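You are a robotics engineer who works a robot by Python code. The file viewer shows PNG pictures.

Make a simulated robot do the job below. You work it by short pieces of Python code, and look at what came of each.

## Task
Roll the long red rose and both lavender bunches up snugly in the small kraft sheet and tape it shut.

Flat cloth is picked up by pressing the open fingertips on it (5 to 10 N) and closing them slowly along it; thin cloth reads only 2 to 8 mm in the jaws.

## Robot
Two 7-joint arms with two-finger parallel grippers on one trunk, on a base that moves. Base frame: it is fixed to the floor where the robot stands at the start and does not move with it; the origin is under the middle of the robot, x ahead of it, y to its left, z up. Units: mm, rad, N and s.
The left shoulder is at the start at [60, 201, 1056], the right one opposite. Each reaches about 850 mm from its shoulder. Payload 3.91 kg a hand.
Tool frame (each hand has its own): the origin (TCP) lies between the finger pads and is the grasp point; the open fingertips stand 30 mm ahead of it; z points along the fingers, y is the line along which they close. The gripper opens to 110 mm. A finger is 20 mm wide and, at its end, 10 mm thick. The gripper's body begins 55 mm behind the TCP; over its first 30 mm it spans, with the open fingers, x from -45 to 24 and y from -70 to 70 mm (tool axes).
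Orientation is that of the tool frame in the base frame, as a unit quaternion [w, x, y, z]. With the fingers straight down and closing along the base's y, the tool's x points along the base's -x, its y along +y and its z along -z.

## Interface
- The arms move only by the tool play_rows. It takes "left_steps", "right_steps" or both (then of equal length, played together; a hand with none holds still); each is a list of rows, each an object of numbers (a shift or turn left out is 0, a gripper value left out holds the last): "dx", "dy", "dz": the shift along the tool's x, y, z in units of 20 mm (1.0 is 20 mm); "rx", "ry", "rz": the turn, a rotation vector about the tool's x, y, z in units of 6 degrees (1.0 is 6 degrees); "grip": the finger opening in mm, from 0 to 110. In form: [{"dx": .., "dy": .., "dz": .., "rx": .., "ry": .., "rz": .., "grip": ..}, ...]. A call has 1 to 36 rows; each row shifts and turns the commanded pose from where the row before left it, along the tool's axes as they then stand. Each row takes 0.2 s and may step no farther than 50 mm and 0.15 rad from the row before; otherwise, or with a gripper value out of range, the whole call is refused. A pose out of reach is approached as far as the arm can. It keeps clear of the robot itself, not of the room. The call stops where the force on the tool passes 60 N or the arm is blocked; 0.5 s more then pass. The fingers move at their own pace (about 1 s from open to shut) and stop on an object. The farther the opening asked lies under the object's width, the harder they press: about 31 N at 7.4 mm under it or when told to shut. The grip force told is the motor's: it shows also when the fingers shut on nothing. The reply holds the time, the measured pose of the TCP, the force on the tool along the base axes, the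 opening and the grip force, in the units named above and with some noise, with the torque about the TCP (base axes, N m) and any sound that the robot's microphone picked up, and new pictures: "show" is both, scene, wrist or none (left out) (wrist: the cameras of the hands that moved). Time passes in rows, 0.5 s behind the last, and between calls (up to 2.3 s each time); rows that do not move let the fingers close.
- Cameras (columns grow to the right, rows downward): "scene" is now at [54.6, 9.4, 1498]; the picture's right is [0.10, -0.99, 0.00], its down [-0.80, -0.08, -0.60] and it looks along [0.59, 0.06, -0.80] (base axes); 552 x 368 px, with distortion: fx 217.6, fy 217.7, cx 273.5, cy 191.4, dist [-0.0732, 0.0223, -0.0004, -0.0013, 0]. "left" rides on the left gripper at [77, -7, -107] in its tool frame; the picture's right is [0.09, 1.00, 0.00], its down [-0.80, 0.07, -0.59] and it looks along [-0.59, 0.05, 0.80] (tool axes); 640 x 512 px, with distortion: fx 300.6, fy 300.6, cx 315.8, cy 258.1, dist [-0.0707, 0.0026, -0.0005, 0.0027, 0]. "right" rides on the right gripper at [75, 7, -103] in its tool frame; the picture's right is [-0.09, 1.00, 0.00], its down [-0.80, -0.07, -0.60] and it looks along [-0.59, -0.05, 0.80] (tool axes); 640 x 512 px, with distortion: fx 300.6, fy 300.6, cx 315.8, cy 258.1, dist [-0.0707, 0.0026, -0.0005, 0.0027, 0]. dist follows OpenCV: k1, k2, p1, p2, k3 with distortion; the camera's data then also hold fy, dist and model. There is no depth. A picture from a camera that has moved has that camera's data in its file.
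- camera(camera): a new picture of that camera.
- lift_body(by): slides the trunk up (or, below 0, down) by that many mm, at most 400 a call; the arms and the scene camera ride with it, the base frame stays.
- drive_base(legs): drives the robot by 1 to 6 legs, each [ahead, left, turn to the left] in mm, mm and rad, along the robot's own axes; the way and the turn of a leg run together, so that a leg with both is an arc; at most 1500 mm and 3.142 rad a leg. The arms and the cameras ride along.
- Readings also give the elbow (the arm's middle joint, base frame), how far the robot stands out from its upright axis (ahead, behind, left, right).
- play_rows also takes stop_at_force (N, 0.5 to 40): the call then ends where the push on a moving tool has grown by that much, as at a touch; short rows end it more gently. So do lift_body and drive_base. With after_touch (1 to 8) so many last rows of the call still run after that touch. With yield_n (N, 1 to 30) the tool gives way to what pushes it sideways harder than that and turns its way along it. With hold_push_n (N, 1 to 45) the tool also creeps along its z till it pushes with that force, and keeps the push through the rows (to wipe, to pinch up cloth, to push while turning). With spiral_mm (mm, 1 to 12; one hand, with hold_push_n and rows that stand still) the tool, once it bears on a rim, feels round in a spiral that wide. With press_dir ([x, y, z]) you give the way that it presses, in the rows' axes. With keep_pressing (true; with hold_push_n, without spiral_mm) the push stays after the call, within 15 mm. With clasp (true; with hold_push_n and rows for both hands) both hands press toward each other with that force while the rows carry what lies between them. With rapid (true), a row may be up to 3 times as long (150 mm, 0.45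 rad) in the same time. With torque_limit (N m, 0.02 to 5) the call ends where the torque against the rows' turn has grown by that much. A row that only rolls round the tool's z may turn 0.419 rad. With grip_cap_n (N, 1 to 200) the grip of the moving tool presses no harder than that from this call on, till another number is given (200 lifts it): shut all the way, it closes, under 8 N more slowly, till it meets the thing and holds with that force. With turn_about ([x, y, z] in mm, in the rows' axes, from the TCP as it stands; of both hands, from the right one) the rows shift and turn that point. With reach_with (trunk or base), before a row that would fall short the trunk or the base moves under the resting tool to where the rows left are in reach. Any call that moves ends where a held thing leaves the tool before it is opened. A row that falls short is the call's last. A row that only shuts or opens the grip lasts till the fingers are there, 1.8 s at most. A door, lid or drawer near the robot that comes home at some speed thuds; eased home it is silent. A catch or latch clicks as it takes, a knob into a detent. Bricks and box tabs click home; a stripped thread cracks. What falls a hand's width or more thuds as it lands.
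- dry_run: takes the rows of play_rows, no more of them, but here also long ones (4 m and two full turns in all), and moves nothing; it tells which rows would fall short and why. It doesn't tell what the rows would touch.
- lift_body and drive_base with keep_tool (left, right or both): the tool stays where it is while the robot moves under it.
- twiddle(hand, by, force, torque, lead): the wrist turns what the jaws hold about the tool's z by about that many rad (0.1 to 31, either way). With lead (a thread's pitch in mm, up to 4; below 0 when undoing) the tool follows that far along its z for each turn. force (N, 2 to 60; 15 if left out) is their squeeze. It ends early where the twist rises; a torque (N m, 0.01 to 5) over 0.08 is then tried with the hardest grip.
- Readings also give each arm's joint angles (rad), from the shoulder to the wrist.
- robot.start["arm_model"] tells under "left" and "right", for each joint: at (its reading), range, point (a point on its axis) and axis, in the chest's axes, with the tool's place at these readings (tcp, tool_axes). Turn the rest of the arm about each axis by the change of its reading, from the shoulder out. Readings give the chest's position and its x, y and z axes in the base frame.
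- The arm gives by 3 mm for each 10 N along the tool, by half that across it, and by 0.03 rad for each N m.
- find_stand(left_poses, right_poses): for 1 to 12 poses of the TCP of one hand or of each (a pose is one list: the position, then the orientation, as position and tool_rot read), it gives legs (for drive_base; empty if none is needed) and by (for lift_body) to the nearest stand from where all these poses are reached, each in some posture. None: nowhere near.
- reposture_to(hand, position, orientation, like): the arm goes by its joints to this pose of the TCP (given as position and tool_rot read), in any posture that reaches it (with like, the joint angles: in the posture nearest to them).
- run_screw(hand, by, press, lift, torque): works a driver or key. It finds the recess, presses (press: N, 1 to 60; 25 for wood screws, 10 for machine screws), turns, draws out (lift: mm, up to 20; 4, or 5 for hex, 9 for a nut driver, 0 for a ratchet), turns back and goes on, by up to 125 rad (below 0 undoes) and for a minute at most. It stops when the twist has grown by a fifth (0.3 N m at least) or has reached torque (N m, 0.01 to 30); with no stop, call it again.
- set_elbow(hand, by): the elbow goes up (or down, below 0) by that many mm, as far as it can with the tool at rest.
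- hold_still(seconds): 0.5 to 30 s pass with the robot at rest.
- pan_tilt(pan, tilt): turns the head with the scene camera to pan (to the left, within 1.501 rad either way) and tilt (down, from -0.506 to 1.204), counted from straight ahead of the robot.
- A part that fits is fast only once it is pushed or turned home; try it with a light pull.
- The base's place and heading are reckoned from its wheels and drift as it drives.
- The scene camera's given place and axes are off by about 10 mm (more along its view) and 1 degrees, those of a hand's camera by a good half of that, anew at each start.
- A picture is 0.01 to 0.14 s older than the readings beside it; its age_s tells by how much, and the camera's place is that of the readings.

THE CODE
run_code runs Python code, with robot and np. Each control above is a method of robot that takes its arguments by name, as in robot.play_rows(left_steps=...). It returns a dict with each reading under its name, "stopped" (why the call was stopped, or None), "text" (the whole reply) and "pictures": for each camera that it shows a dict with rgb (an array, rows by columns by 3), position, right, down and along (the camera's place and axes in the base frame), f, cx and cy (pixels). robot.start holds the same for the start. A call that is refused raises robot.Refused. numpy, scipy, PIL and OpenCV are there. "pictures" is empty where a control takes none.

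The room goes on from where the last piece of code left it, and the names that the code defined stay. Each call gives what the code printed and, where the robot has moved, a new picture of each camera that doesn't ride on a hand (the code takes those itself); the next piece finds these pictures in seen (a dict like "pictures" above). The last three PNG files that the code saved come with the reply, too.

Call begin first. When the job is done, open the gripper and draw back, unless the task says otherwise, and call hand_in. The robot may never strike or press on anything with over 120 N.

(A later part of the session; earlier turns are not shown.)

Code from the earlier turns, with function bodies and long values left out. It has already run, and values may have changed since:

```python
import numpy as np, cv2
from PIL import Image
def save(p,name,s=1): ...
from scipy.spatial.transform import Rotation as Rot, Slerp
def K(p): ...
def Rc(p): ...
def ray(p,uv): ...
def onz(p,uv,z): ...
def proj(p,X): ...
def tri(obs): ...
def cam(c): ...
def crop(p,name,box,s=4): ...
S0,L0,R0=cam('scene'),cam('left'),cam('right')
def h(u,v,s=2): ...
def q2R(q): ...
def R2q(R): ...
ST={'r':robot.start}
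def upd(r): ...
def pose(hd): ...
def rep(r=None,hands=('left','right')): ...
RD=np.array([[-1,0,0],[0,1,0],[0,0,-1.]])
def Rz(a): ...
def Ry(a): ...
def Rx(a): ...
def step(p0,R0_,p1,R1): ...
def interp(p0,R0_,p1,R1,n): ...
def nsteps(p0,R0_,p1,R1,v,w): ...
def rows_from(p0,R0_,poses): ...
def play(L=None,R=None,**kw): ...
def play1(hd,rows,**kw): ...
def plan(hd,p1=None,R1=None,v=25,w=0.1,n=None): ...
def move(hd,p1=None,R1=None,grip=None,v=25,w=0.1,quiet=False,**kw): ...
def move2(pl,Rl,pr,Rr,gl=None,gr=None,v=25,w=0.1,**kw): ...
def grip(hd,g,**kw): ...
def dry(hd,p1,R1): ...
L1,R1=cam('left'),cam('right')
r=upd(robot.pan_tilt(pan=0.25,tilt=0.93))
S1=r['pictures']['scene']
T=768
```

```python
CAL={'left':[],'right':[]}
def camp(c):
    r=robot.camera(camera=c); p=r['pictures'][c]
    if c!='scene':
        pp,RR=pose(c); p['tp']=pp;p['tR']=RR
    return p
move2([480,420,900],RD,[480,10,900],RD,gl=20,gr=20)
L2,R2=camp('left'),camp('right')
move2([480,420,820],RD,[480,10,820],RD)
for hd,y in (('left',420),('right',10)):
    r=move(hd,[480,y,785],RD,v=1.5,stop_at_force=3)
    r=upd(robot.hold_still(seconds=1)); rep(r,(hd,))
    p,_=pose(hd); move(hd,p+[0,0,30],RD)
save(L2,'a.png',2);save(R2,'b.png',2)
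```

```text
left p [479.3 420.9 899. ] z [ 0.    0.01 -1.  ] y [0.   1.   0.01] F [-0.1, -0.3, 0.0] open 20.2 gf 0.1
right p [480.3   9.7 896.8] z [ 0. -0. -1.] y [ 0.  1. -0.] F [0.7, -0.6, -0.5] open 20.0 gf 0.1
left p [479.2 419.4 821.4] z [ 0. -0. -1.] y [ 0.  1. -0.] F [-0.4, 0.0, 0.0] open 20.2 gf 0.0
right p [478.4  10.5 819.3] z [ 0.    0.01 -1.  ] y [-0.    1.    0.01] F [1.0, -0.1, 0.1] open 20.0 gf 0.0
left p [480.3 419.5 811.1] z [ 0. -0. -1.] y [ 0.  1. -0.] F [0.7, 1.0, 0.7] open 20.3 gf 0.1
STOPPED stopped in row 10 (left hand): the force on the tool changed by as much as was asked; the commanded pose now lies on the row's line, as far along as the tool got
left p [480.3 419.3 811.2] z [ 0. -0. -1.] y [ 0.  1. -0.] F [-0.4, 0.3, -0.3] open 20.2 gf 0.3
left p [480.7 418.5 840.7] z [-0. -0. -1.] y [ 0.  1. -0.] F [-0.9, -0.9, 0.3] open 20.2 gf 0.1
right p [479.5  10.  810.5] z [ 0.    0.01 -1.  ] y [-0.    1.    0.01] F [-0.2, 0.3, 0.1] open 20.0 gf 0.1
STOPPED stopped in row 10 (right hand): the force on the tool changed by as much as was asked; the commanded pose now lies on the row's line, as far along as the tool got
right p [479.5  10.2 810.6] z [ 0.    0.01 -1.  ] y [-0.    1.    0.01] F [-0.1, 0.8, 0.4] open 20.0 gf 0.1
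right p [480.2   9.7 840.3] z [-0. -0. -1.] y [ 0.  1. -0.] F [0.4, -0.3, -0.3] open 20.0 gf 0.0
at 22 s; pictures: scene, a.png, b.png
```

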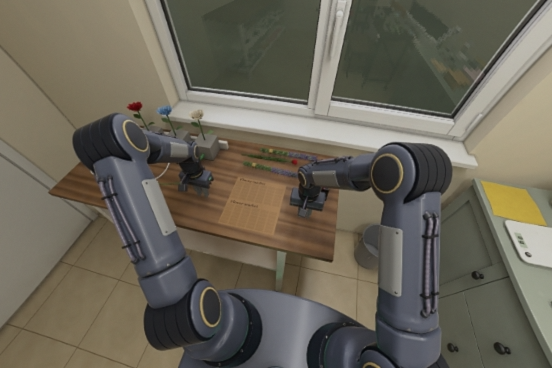

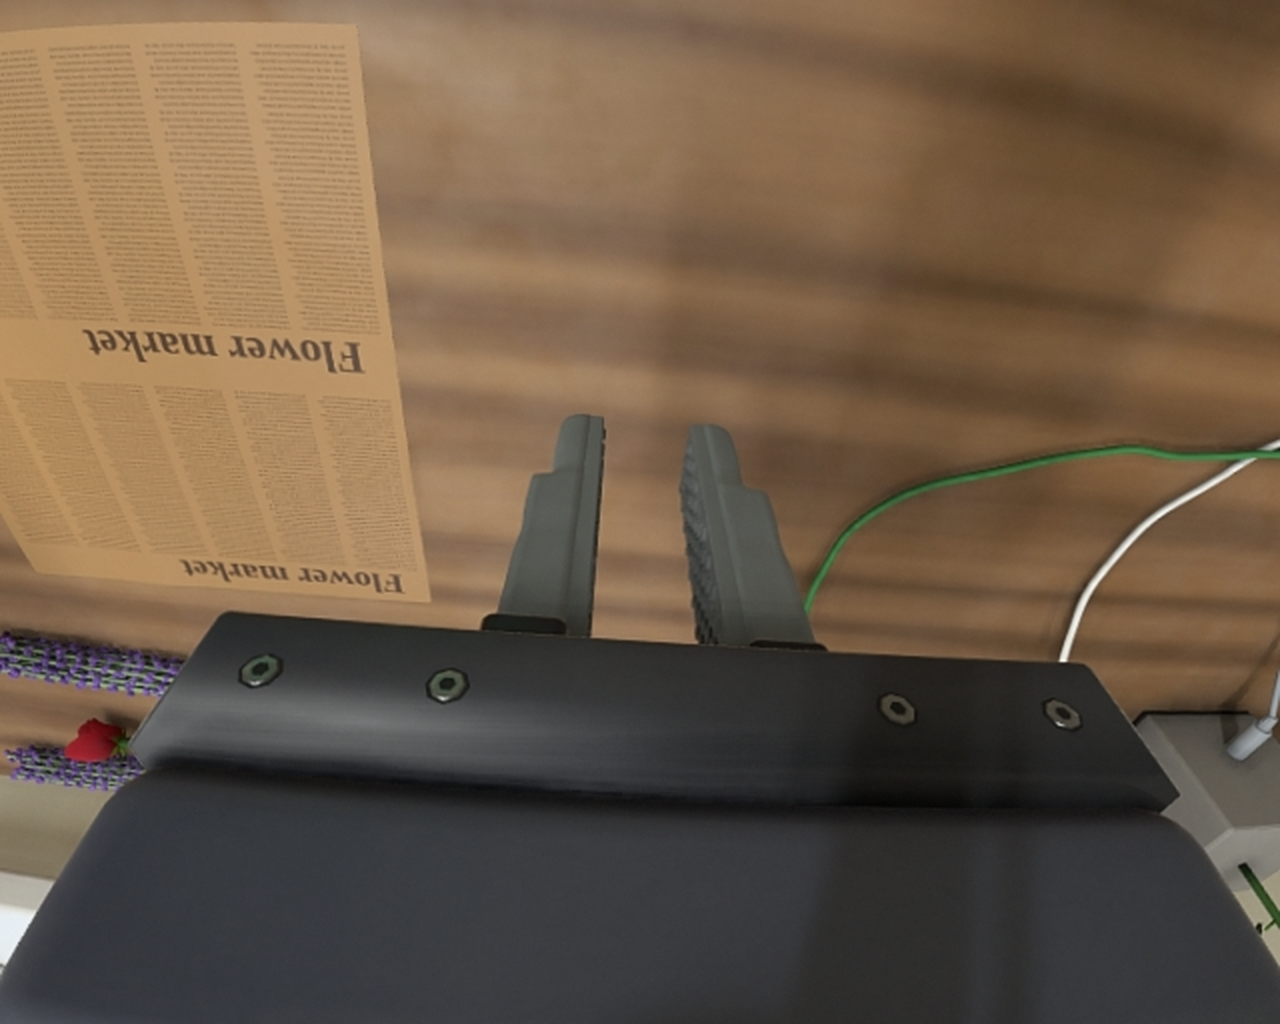

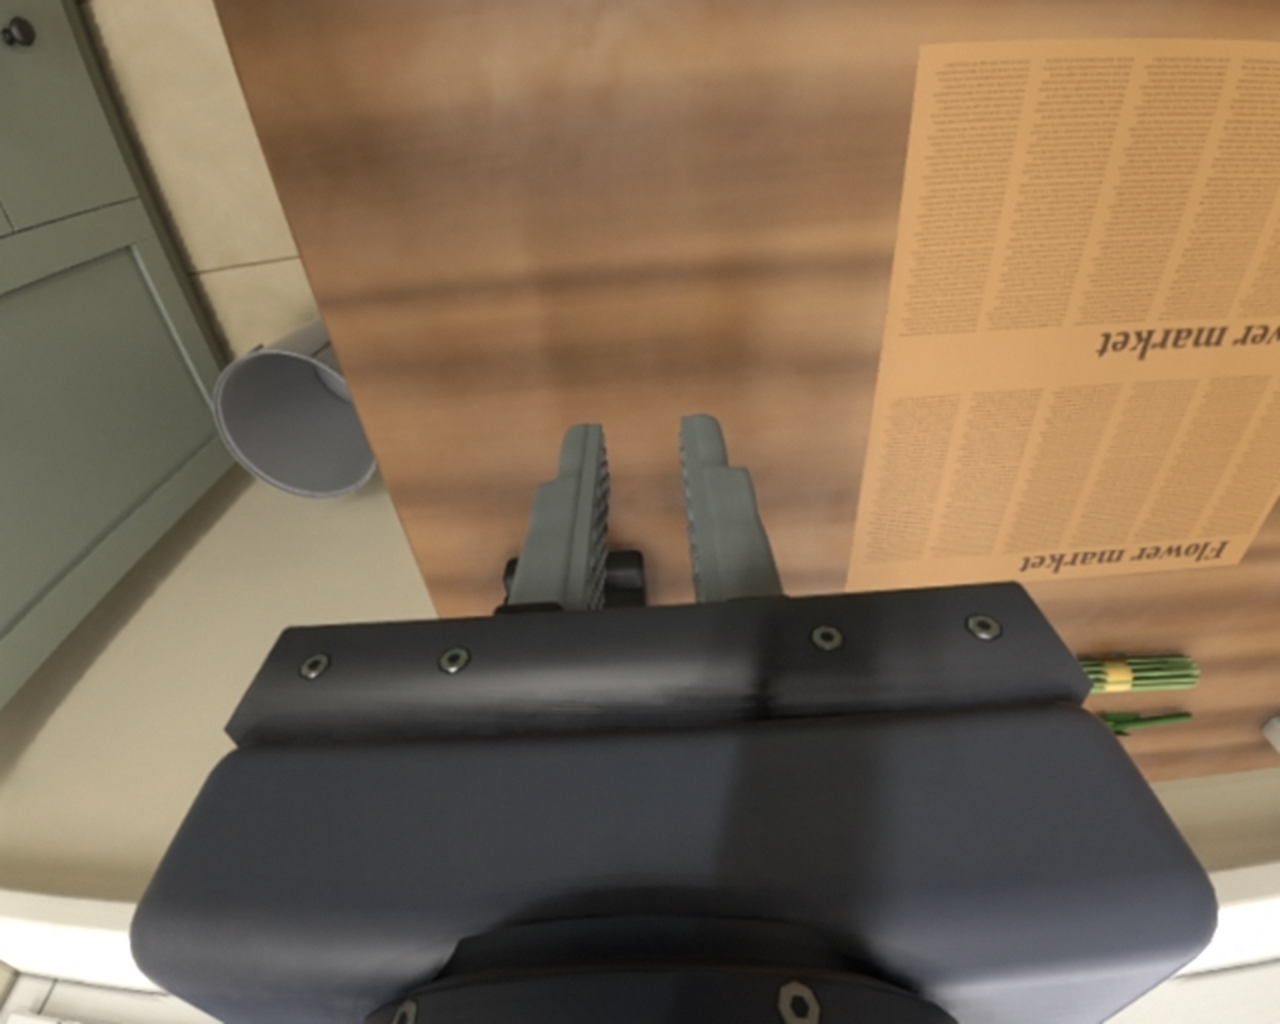

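```python
for hd,y in (('left',420),('right',10)):
    move(hd,[480,y,813],RD,v=10)
    for k in range(8):
        r=play1(hd,[{'dz':0.05},{},{},{}])
        print(hd,r[hd+'_position'],r[hd+'_contact_force'])
        if r[hd+'_contact_force'][2]>6: break
    p,_=pose(hd); move(hd,p+[0,0,60],RD)
```

```text
left p [478.6 419.7 812. ] z [-0.  0. -1.] y [0. 1. 0.] F [-0.1, 0.4, 0.1] open 20.2 gf 0.0
left [478.3, 420.4, 812.7] [-0.2, -1.5, -0.9]
left [480.0, 419.6, 811.3] [-0.7, 0.1, -0.3]
left [478.3, 419.3, 810.8] [-0.2, -0.1, -0.9]
left [478.2, 419.5, 810.4] [-1.2, -0.7, 2.7]
left [478.3, 419.8, 810.3] [-2.3, -2.1, 6.3]
left p [480.1 420.1 867.4] z [-0.    0.01 -1.  ] y [0.   1.   0.01] F [-0.2, -0.4, -0.1] open 20.1 gf 0.0
right p [479.3  10.2 811.9] z [ 0.  0. -1.] y [0. 1. 0.] F [-0.2, -0.4, -0.1] open 20.0 gf 0.1
right [478.7, 9.2, 811.9] [0.2, -0.3, -0.2]
right [479.3, 9.5, 811.4] [-0.3, 0.6, -0.3]
right [479.5, 10.0, 809.5] [-1.0, 1.1, 2.0]
right [479.5, 10.0, 809.5] [0.5, 1.7, 2.6]
right [479.5, 10.1, 809.4] [-0.7, -0.3, 3.8]
right [479.5, 10.2, 809.4] [-1.5, -1.4, 7.8]
right p [480.5  10.  868.8] z [-0. -0. -1.] y [-0.01  1.    0.  ] F [0.3, 0.5, 0.4] open 20.1 gf 0.1
at 37 s; pictures: scene
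```

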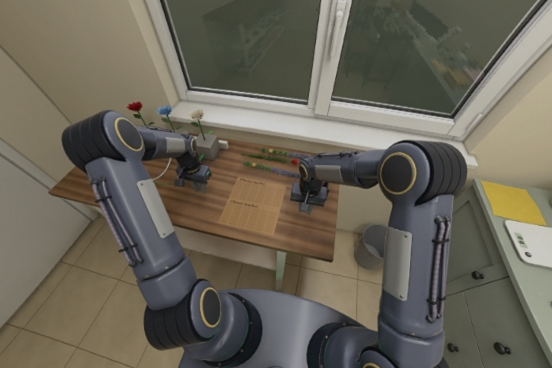

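```python
T=780.0
CMD={hd:pose(hd) for hd in ('left','right')}
def sync(hd): CMD[hd]=pose(hd)
def integ(hd,rows):
    p,R=CMD[hd]
    for r in rows:
        p=p+R@np.array([r.get('dx',0),r.get('dy',0),r.get('dz',0)])*20
        R=R@Rot.from_rotvec(np.array([r.get('rx',0),r.get('ry',0),r.get('rz',0)])*np.radians(6)).as_matrix()
    CMD[hd]=(p,R)
def play(L=None,R=None,**kw):
    n=len(L or R); r=None
    for i in range(0,n,36):
        a={}
        if L: a['left_steps']=L[i:i+36]
        if R: a['right_steps']=R[i:i+36]
        r=upd(robot.play_rows(**a,**kw))
        for hd,rows in (('left',L),('right',R)):
            if rows:
                if r['stopped'] or 'hold_push_n' in kw or 'yield_n' in kw: sync(hd)
                else:
                    integ(hd,rows[i:i+36])
                    e=np.linalg.norm(CMD[hd][0]-pose(hd)[0])
                    if e>6: print('!! off command',hd,(pose(hd)[0]-CMD[hd][0]).round(1))
        if r['stopped']: break
    return r
def plan(hd,p1=None,R1=None,v=25,w=0.1,n=None):
    p0,R0_=CMD[hd]
    p1=p0 if p1 is None else np.array(p1,float); R1=R0_ if R1 is None else R1
    n=n or nsteps(p0,R0_,p1,R1,v,w)
    return rows_from(p0,R0_,interp(p0,R0_,p1,R1,n))
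VW={'left':[],'right':[]}
OFF={'left':[],'right':[]}
def view(hd,p,R):
    move(hd,p,R,quiet=True); upd(robot.hold_still(seconds=0.5))
    VW[hd].append(camp(hd))
    OFF[hd].append(np.r_[pose(hd)[0]-CMD[hd][0],Rot.from_matrix(pose(hd)[1]@CMD[hd][1].T).as_rotvec()])
move2([480,420,930],RD,[470,-100,960],RD,gl=110,gr=110)
for p,R in [([500,300,940],RD),([520,220,880],RD),([500,220,980],Ry(15)@RD),([480,280,900],Rz(-50)@RD),([480,180,900],Rz(45)@RD),([500,260,870],Rz(-90)@RD),([450,250,870],Rx(-20)@Ry(-15)@RD)]:
    view('left',p,R)
move('left',[470,450,960],RD)
for p,R in [([480,100,960],RD),([500,140,940],RD),([520,200,880],RD),([500,200,980],Ry(15)@RD),([480,220,900],Rz(-30)@RD),([480,150,900],Rz(50)@RD),([500,180,870],Rz(90)@RD),([450,180,870],Rx(20)@Ry(-15)@RD)]:
    view('right',p,R)
move('right',[470,0,960],RD)
for hd in OFF: print(hd,np.mean(OFF[hd],0).round(4),np.std(OFF[hd],0).round(4))
def mont(ims,cols,name,s=1):
    ims=[cv2.resize(i,None,fx=s,fy=s,interpolation=cv2.INTER_AREA if s<1 else cv2.INTER_CUBIC) for i in ims]
    while len(ims)%cols: ims.append(np.zeros_like(ims[0]))
    Image.fromarray(np.vstack([np.hstack(ims[i:i+cols]) for i in range(0,len(ims),cols)])).save(name)
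mont([p['rgb'] for p in VW['left']],3,'a.png',0.8);mont([p['rgb'] for p in VW['right']],3,'b.png',0.8)
```

```text
left p [478.3 421.1 929.9] z [ 0.01 -0.   -1.  ] y [ 0.  1. -0.] F [-0.3, 0.1, 0.4] open 109.8 gf 0.1
right p [ 468.2 -100.1  960.2] z [ 0.  0. -1.] y [0. 1. 0.] F [0.2, -0.7, -0.1] open 110.2 gf 0.1
left p [467.7 450.1 961.3] z [ 0. -0. -1.] y [-0.01  1.   -0.  ] F [0.0, -0.5, -0.9] open 109.8 gf 0.1
right p [4.650e+02 2.000e-01 9.585e+02] z [ 0.01  0.   -1.  ] y [0. 1. 0.] F [1.2, 0.0, 0.4] open 110.2 gf 0.1
left [-0.5143  0.0714  1.3714 -0.0036 -0.0051  0.003 ] [0.9848 0.8259 0.4131 0.0025 0.0013 0.0017]
right [-1.3125e+00  1.2250e+00 -2.3875e+00 -3.0000e-04 -3.7000e-03 -1.1000e-03] [0.9649 0.9311 0.7639 0.0021 0.0026 0.0025]
at 88 s; pictures: scene, a.png, b.png
```

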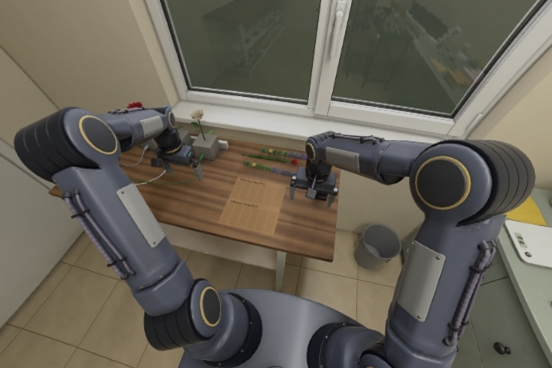

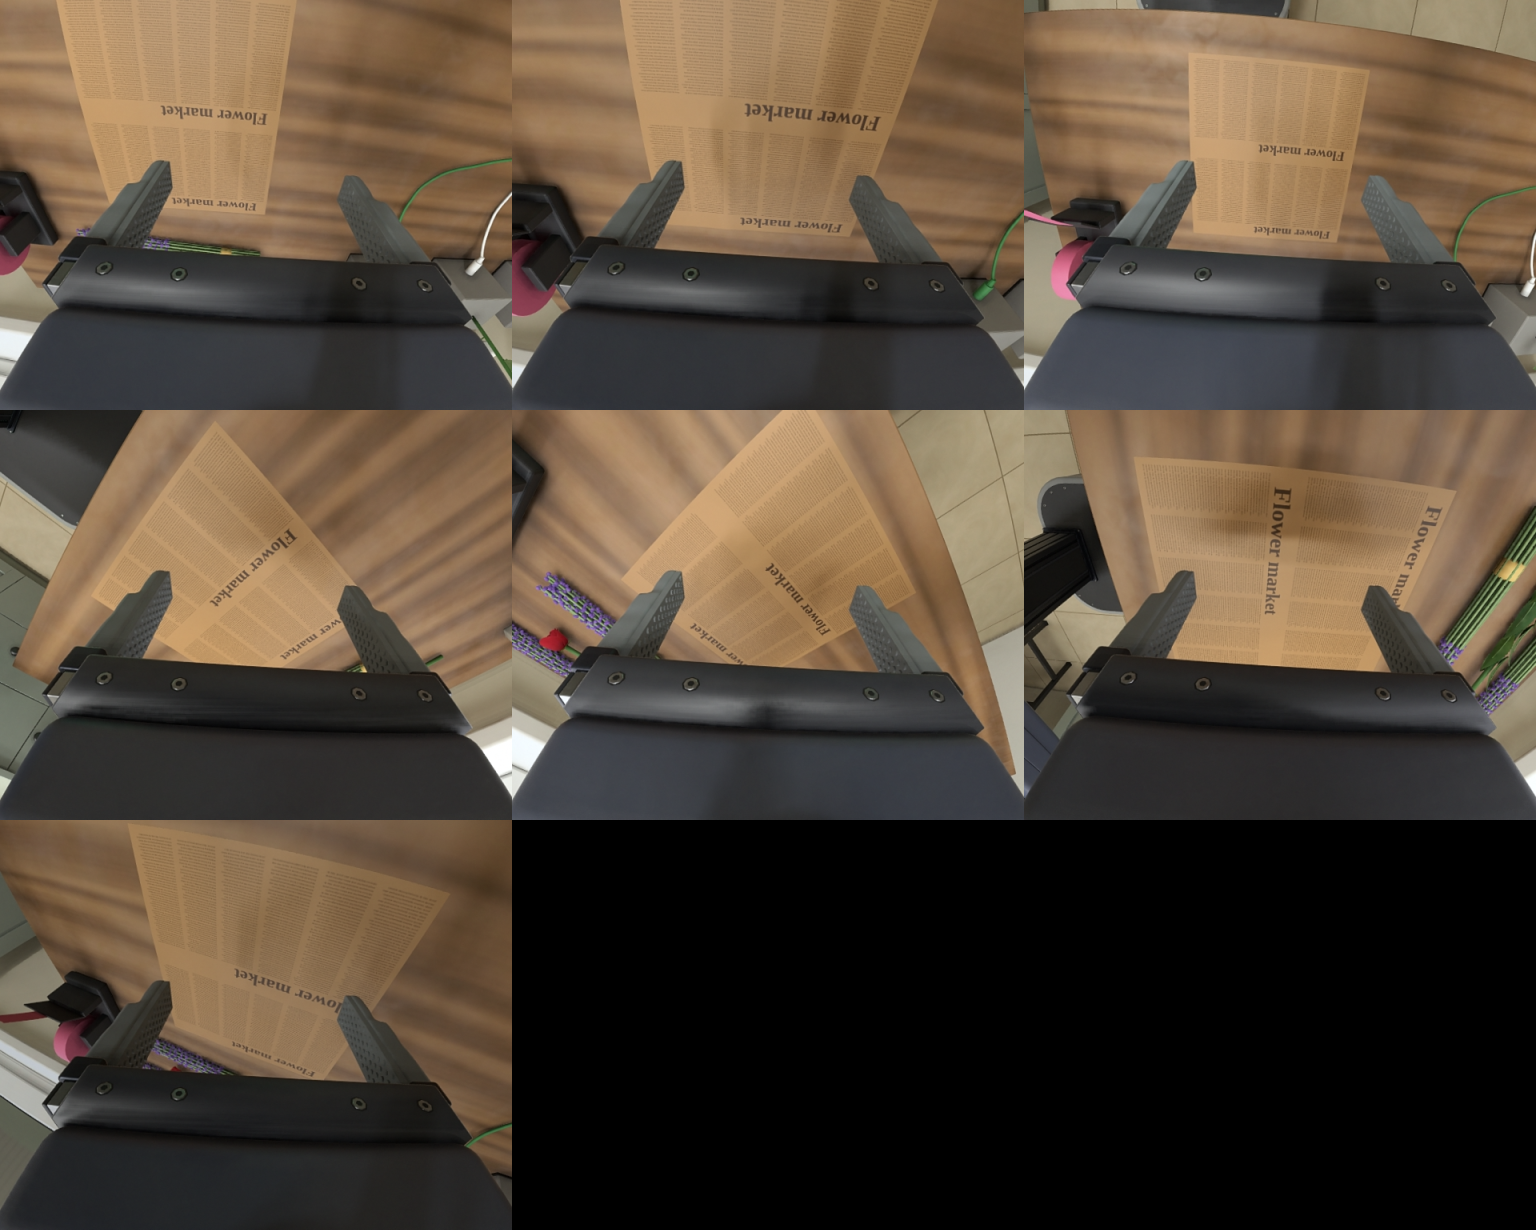

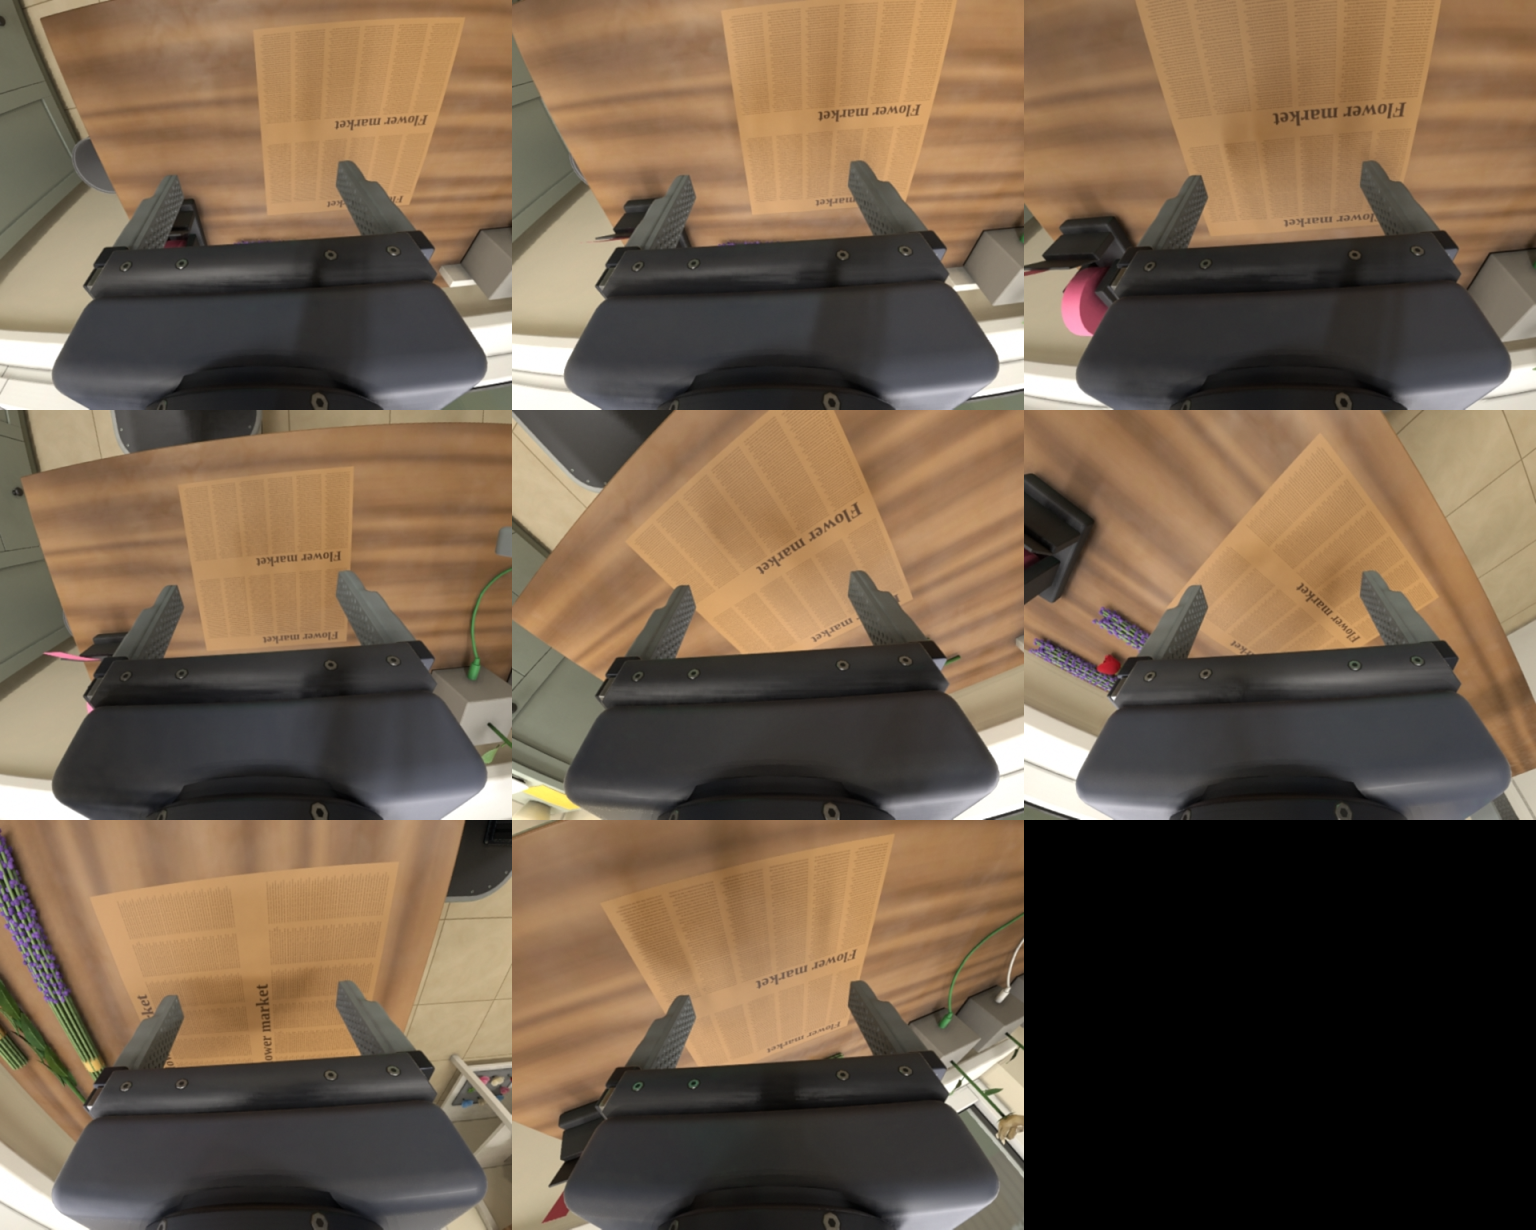

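```python
from scipy.optimize import least_squares
def mt(i,u,v): return (((u-512*(i%3))+.5)/.8-.5,((v-410*(i//3))+.5)/.8-.5)
# corners: 0 nearR,1 nearL,2 farL,3 farR
obs=[]
for i,k,u,v in [(0,2,265,214),(2,0,1188,53),(2,1,1369,69),(2,2,1337,242),(2,3,1193,234),(3,1,215,421),(3,0,97,598),(4,3,621,578),(4,1,915,594),(5,1,1134,457),(5,2,1456,490),(6,0,128,824),(6,1,449,893)]:
    obs.append(('left',VW['left'][i],k,mt(i,u,v)))
for i,k,u,v in [(0,0,253,30),(0,1,465,17),(0,2,409,205),(0,3,267,214),(1,0,721,10),(1,3,752,213),(2,3,1211,236),(3,0,179,486),(3,1,354,466),(3,3,207,650),(4,0,626,540),(4,2,913,598),(5,0,1322,433),(5,1,1439,598),(6,3,91,897),(6,0,399,862),(7,0,601,903),(7,1,895,834)]:
    obs.append(('right',VW['right'][i],k,mt(i,u,v)))
obs+=[('left',L0,0,h(332,162)),('left',L0,1,h(674,187)),('left',L0,2,h(639,497)),('left',L1,3,h(342,229)),('left',L1,2,h(769,263)),('left',L2,1,h(358,24)),('left',L2,2,h(431,602)),
 ('right',R0,0,h(891,254)),('right',R0,1,h(1216,238)),('right',R0,2,h(1102,526)),('right',R0,3,h(851,544)),('right',R1,3,h(937,222)),('right',R2,0,h(920,44)),('right',R2,2,h(1240,564))]
def corr(p,c):
    R=Rc(p); q=dict(p)
    R2_=R@Rot.from_rotvec(c[:3]).as_matrix()
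    q['position']=p['position']+R@c[3:6]
    q['right'],q['down'],q['along']=R2_.T
    return q
def res(x):
    C={'left':x[:6],'right':x[6:12]}; P=np.c_[x[12:20].reshape(4,2),np.full(4,T+0.5)]
    out=[proj(corr(p,C[hd]),P[k])[0]-uv for hd,p,k,uv in obs]
    return np.r_[np.ravel(out),x[:3]/.02,x[3:6]/8,x[6:9]/.02,x[9:12]/8]
x0=np.r_[np.zeros(12),396,106,396,330,636,330,636,106]
s=least_squares(res,x0,loss='soft_l1')
print(np.std(res(x0)),np.std(s.fun)); print(s.x[:12].round(4)); print(s.x[12:].reshape(4,2).round(1))
print(s.fun[:-12].reshape(-1,2).round(1).tolist())
CC={'left':s.x[:6],'right':s.x[6:12]}
```

```text
8.133268014094305 1.1853871826698998
[ 9.80000e-03  2.70000e-03  1.00000e-03 -4.43300e+00 -5.82700e-01
 -8.37100e-01  9.20000e-03 -5.50000e-03 -1.90000e-03 -2.11800e+00
  2.74580e+00 -1.93268e+01]
[[388.2 106.3]
 [387.2 326.6]
 [628.1 327.5]
 [627.7 106.8]]
[[0.1, -0.0], [-1.0, 0.1], [-1.7, 1.1], [-2.1, -0.1], [-0.5, -2.6], [0.0, 1.6], [-6.2, -2.2], [1.4, 0.7], [1.5, -3.2], [-0.9, -0.0], [-2.1, 0.2], [-0.6, -0.8], [0.9, -0.2], [1.6, 0.1], [1.0, 0.7], [0.4, -0.3], [0.8, 0.7], [0.0, 1.8], [-0.4, 1.7], [-0.1, -1.0], [-0.4, -1.8], [-0.1, 0.4], [-0.1, -0.2], [-1.2, 1.5], [0.1, 0.6], [-2.2, 0.6], [-0.2, -1.5], [-1.0, -1.7], [-0.6, -1.1], [1.8, 0.1], [-0.7, 0.6], [-0.1, -0.3], [1.0, -0.4], [0.7, 0.2], [1.6, -0.1], [0.5, 0.9], [0.6, 0.5], [1.7, 0.6], [0.5, -0.1], [0.0, -0.6], [-1.0, 0.1], [-0.3, -0.2], [0.5, -0.1], [2.1, -0.5], [0.3, -0.1]]
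at 88 s; pictures: none, as the robot has not moved
```

```python
for hd in OFF:
    o=np.mean(OFF[hd],0); p,R=CMD[hd]
    CMD[hd]=(p+o[:3],Rot.from_rotvec(o[3:]).as_matrix()@R)
def cp(c):
    p=camp(c)
    return corr(p,CC[c]) if c in CC else p
RL=Rz(-90)@RD   # closing along x, camera on +y side
RR=Rz(90)@RD    # closing along x, camera on -y side
def up(p):  # image upright
    return p['rgb'][::-1,::-1]
move('right',[440,20,900],Rx(40)@RR)
move('right',[440,40,830],Rx(40)@RR)
move('left',[440,217,880],RL,grip=70)
move('left',[440,217,820],RL)
a,b=cp('left'),cp('right')
mont([up(a),up(b)],2,'a.png',1.4)
```

```text
right p [440.5  18.7 900.3] z [-0.    0.64 -0.77] y [-1. -0. -0.] F [0.3, -0.5, 0.2] open 110.2 gf 0.0
right p [439.6  40.2 829.2] z [-0.    0.64 -0.77] y [-1. -0.  0.] F [0.2, 0.2, -0.5] open 110.2 gf 0.1
left p [439.  217.8 877.8] z [ 0.  0. -1.] y [ 1. -0.  0.] F [-0.1, -0.7, 0.4] open 69.7 gf 0.1
left p [440.  216.4 819.4] z [ 0.  0. -1.] y [ 1. -0.  0.] F [0.9, -0.4, 0.3] open 69.7 gf 0.1
at 97 s; pictures: scene, a.png
```

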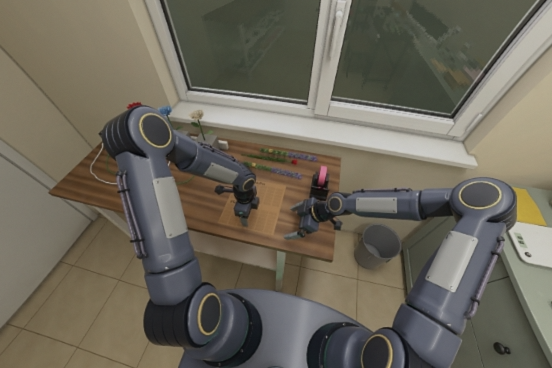

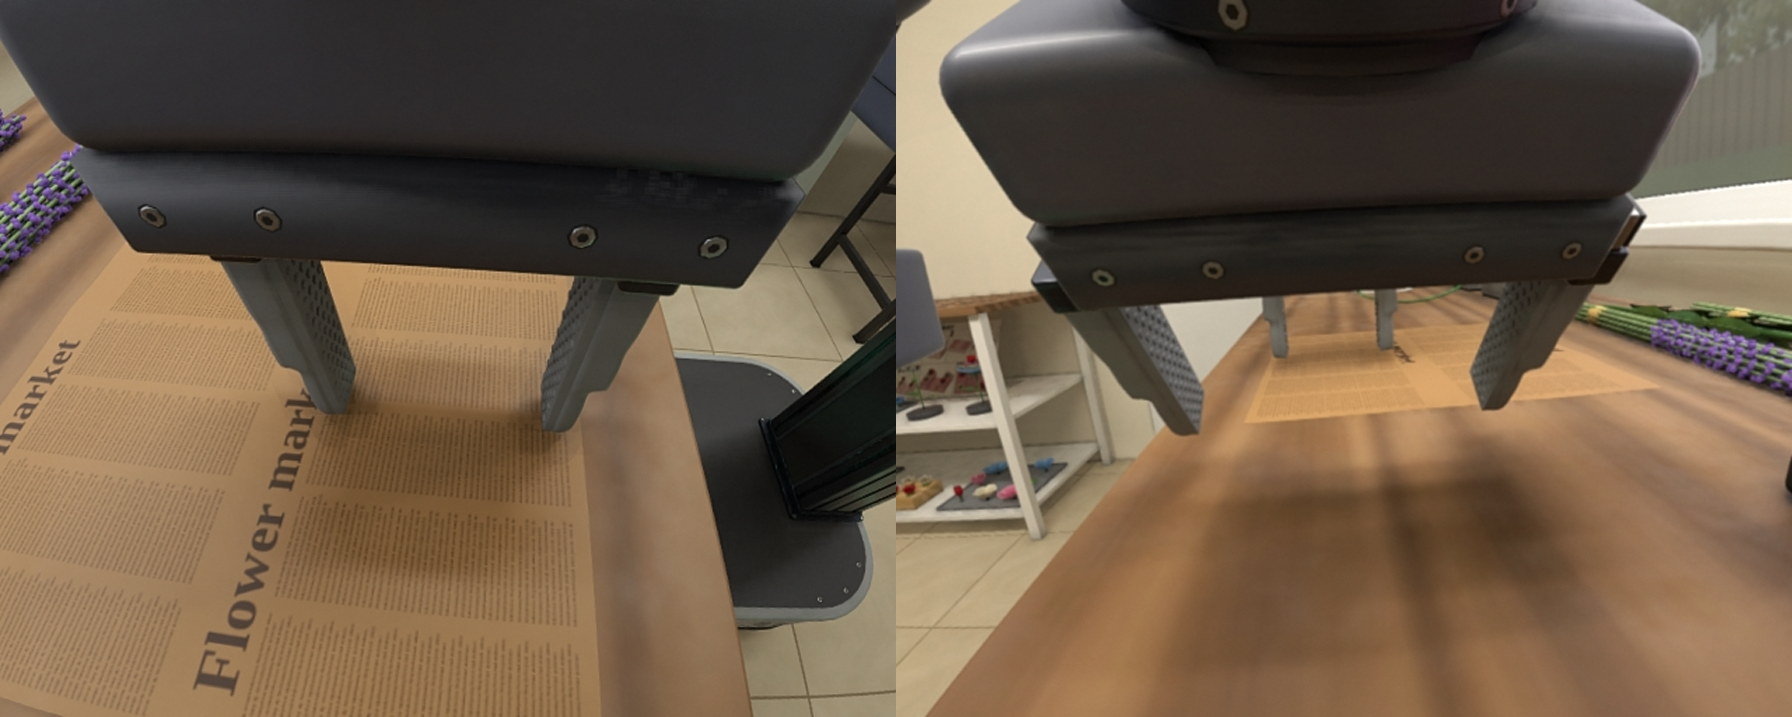

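```python
move('right',[440,40,830],Rx(52)@RR)
move('left',[440,217,816],RL)
r=move('left',[440,217,806],RL,v=1.0,stop_at_force=3)
r=play1('left',[{}]*6,hold_push_n=5); rep(r,('left',))
ims=[]
for g in (62,54):
    g0=ST['r']['left_opening']
    r=play1('left',[{'grip':float(x)} for x in (g+4,g+4,g+4,g,g,g,g)],hold_push_n=5); rep(r,('left',))
    a,b=cp('left'),cp('right'); ims+=[up(a),up(b)]
mont(ims,2,'a.png',1.3)
```

```text
right p [439.8  37.9 829.8] z [-0.    0.79 -0.62] y [-1. -0.  0.] F [-0.4, -0.7, -0.1] open 110.2 gf 0.0
left p [439.2 216.4 815.5] z [ 0.  0. -1.] y [ 1. -0.  0.] F [-0.4, 0.1, 0.3] open 69.7 gf 0.0
left p [439.9 216.7 811.6] z [ 0.  0. -1.] y [ 1. -0.  0.] F [-0.2, -0.1, -0.3] open 69.7 gf 0.1
STOPPED stopped in row 6 (left hand): the force on the tool changed by as much as was asked; the commanded pose now lies on the row's line, as far along as the tool got
left p [440.  216.6 811.3] z [-0.  0. -1.] y [ 1.  0. -0.] F [-0.1, 0.6, 4.9] open 69.7 gf 0.1
left p [439.5 215.5 810.7] z [-0.  0. -1.] y [ 1.  0. -0.] F [0.2, -0.1, 3.2] open 61.1 gf 0.6
left p [439.4 216.  810.7] z [-0. -0. -1.] y [ 1.  0. -0.] F [-0.8, -0.8, 3.3] open 53.6 gf 0.1
at 107 s; pictures: scene, a.png
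```

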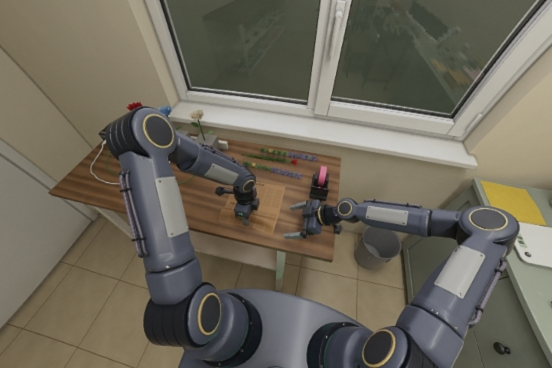

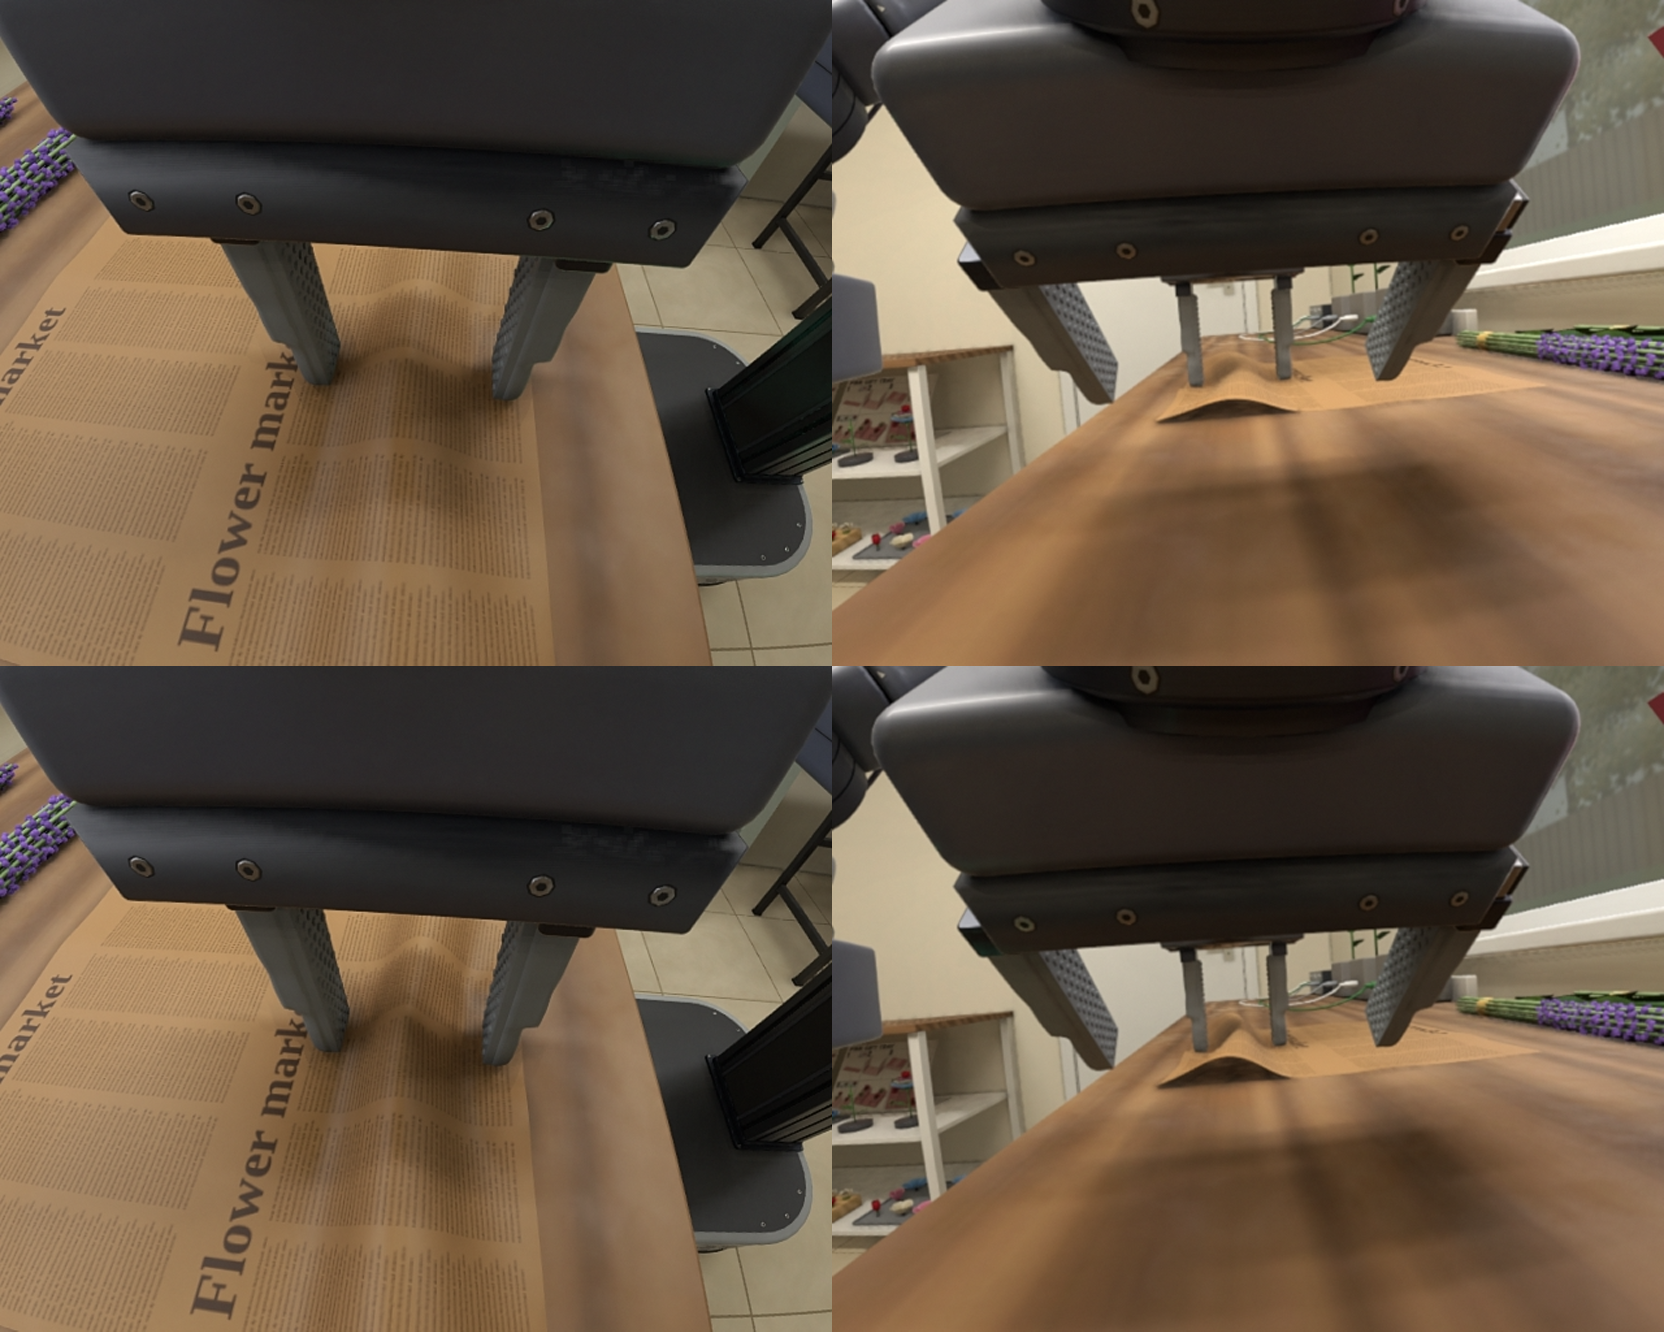

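```python
p,R=CMD['left']
move('left',p+[0,0,25],R,v=8)
a,b=cp('left'),cp('right'); ims=[up(a),up(b)]
upd(robot.hold_still(seconds=2))
a,b=cp('left'),cp('right'); ims+=[up(a),up(b)]
mont(ims,2,'a.png',1.3)
```

```text
left p [439.4 215.5 833.9] z [-0. -0. -1.] y [ 1.  0. -0.] F [1.0, -0.7, 0.7] open 53.4 gf 0.1
at 110 s; pictures: scene, a.png
```

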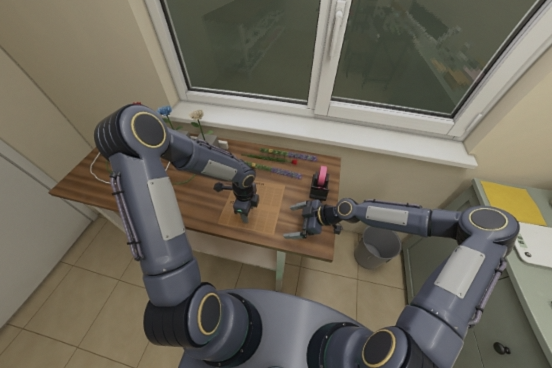

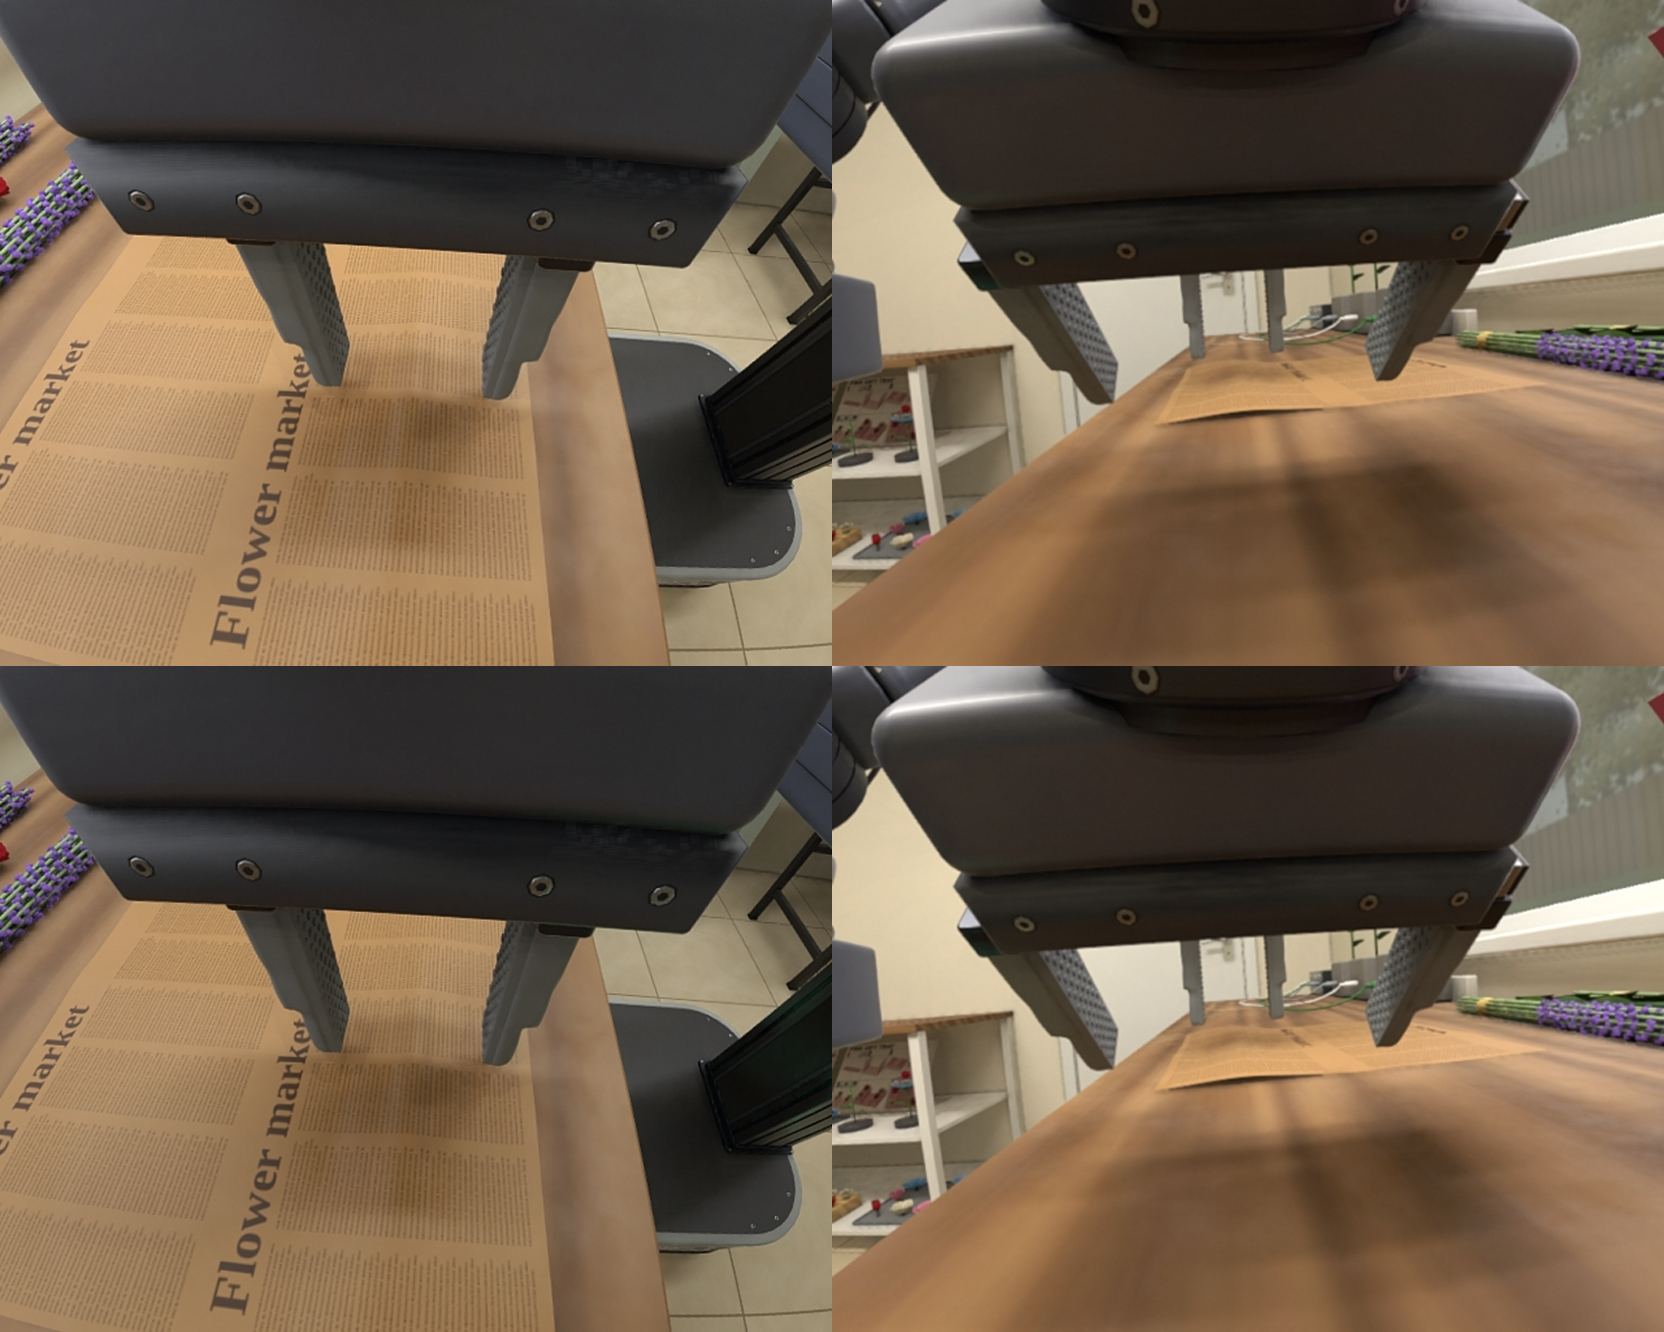

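```python
cL=lambda p:corr(p,CC['left']); cR=lambda p:corr(p,CC['right'])
l0,l1,r0,r1=cL(L0),cL(L1),cR(R0),cR(R1)
for n,a,b in [('lav1 tip',(243,338),(824,336)),('lav1 mid',(497,371),(1066,338)),('lav1 band',(653,396),(1192,341)),('lav1 end',(745,409),(1269,343)),('lav2 tip',(218,518),(733,516)),('lav2 band',(555,542),(1057,492)),('lav2 end',(636,544),(1131,487)),('rose end',(773,488),(1259,414))]:
    print(n,tri([(l1,h(*a)),(r1,h(*b))]),onz(l1,h(*a),T+10).round(1))
print('rose head',onz(l0,h(381,604),T+13),onz(l0,h(364,603),T+13))
print('table near', onz(r0,h(538,209),T),onz(l0,h(600,97),T),onz(l0,h(1200,187),T),onz(l0,h(200,78),T))
print('leg foot',onz(r0,h(702,140),0),onz(r0,h(725,137),0),onz(r0,h(702,160),0))
print('base front',onz(r0,h(600,62),60),onz(r0,h(720,48),60),onz(r0,h(600,62),150))
print(robot.find_stand(left_poses=[[815,170,810]+R2q(RL),[772,220,810]+R2q(RL),[450,215,810]+R2q(RL)])['text'])
mont([up(VW['left'][5]),up(VW['right'][6])],2,'a.png',1.4)
```

```text
lav1 tip (array([685.1,  44.4, 793. ]), [0.2, 0.2]) [686.5  42.4 790. ]
lav1 mid (array([692.2, 187.3, 800.4]), [0.7, 0.7]) [695.8 185.3 790. ]
lav1 band (array([700.6, 273.5, 796.6]), [0.1, 0.1]) [703.5 274.  790. ]
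lav1 end (array([703. , 326. , 798.6]), [0.3, 0.3]) [706.7 328.1 790. ]
lav2 tip (array([812.4,  -8.7, 793.3]), [0.4, 0.4]) [815.6 -11.6 790. ]
lav2 band (array([809.1, 220.3, 796.2]), [0.6, 0.6]) [814.8 219.8 790. ]
lav2 end (array([807.4, 273.9, 796.6]), [0.7, 0.7]) [811.7 274.4 790. ]
rose end (array([760.5, 357.4, 787.4]), [0.2, 0.2]) [759.1 356.6 790. ]
rose head [765.88771801  87.75889778 793.        ] [766.27571768  70.97259135 793.        ]
table near [ 342.84350187 -116.63001597  780.        ] [342.32739763 274.92159013 780.        ] [342.92099956 677.35430781 780.        ] [343.68320385  28.46619899 780.        ]
leg foot [363.33530791  54.4293589    0.        ] [361.98743329  93.68914109   0.        ] [394.32624542  53.51760184   0.        ]
base front [ 237.14681951 -103.77754493   60.        ] [235.38409657  80.3746968   60.        ] [241.27535746 -99.49893253 150.        ]
legs: [[225.0, -225.0, 0.0], [0.0, 0.0, -0.262]]
by: 0.0
at 110 s; pictures: scene, a.png
```

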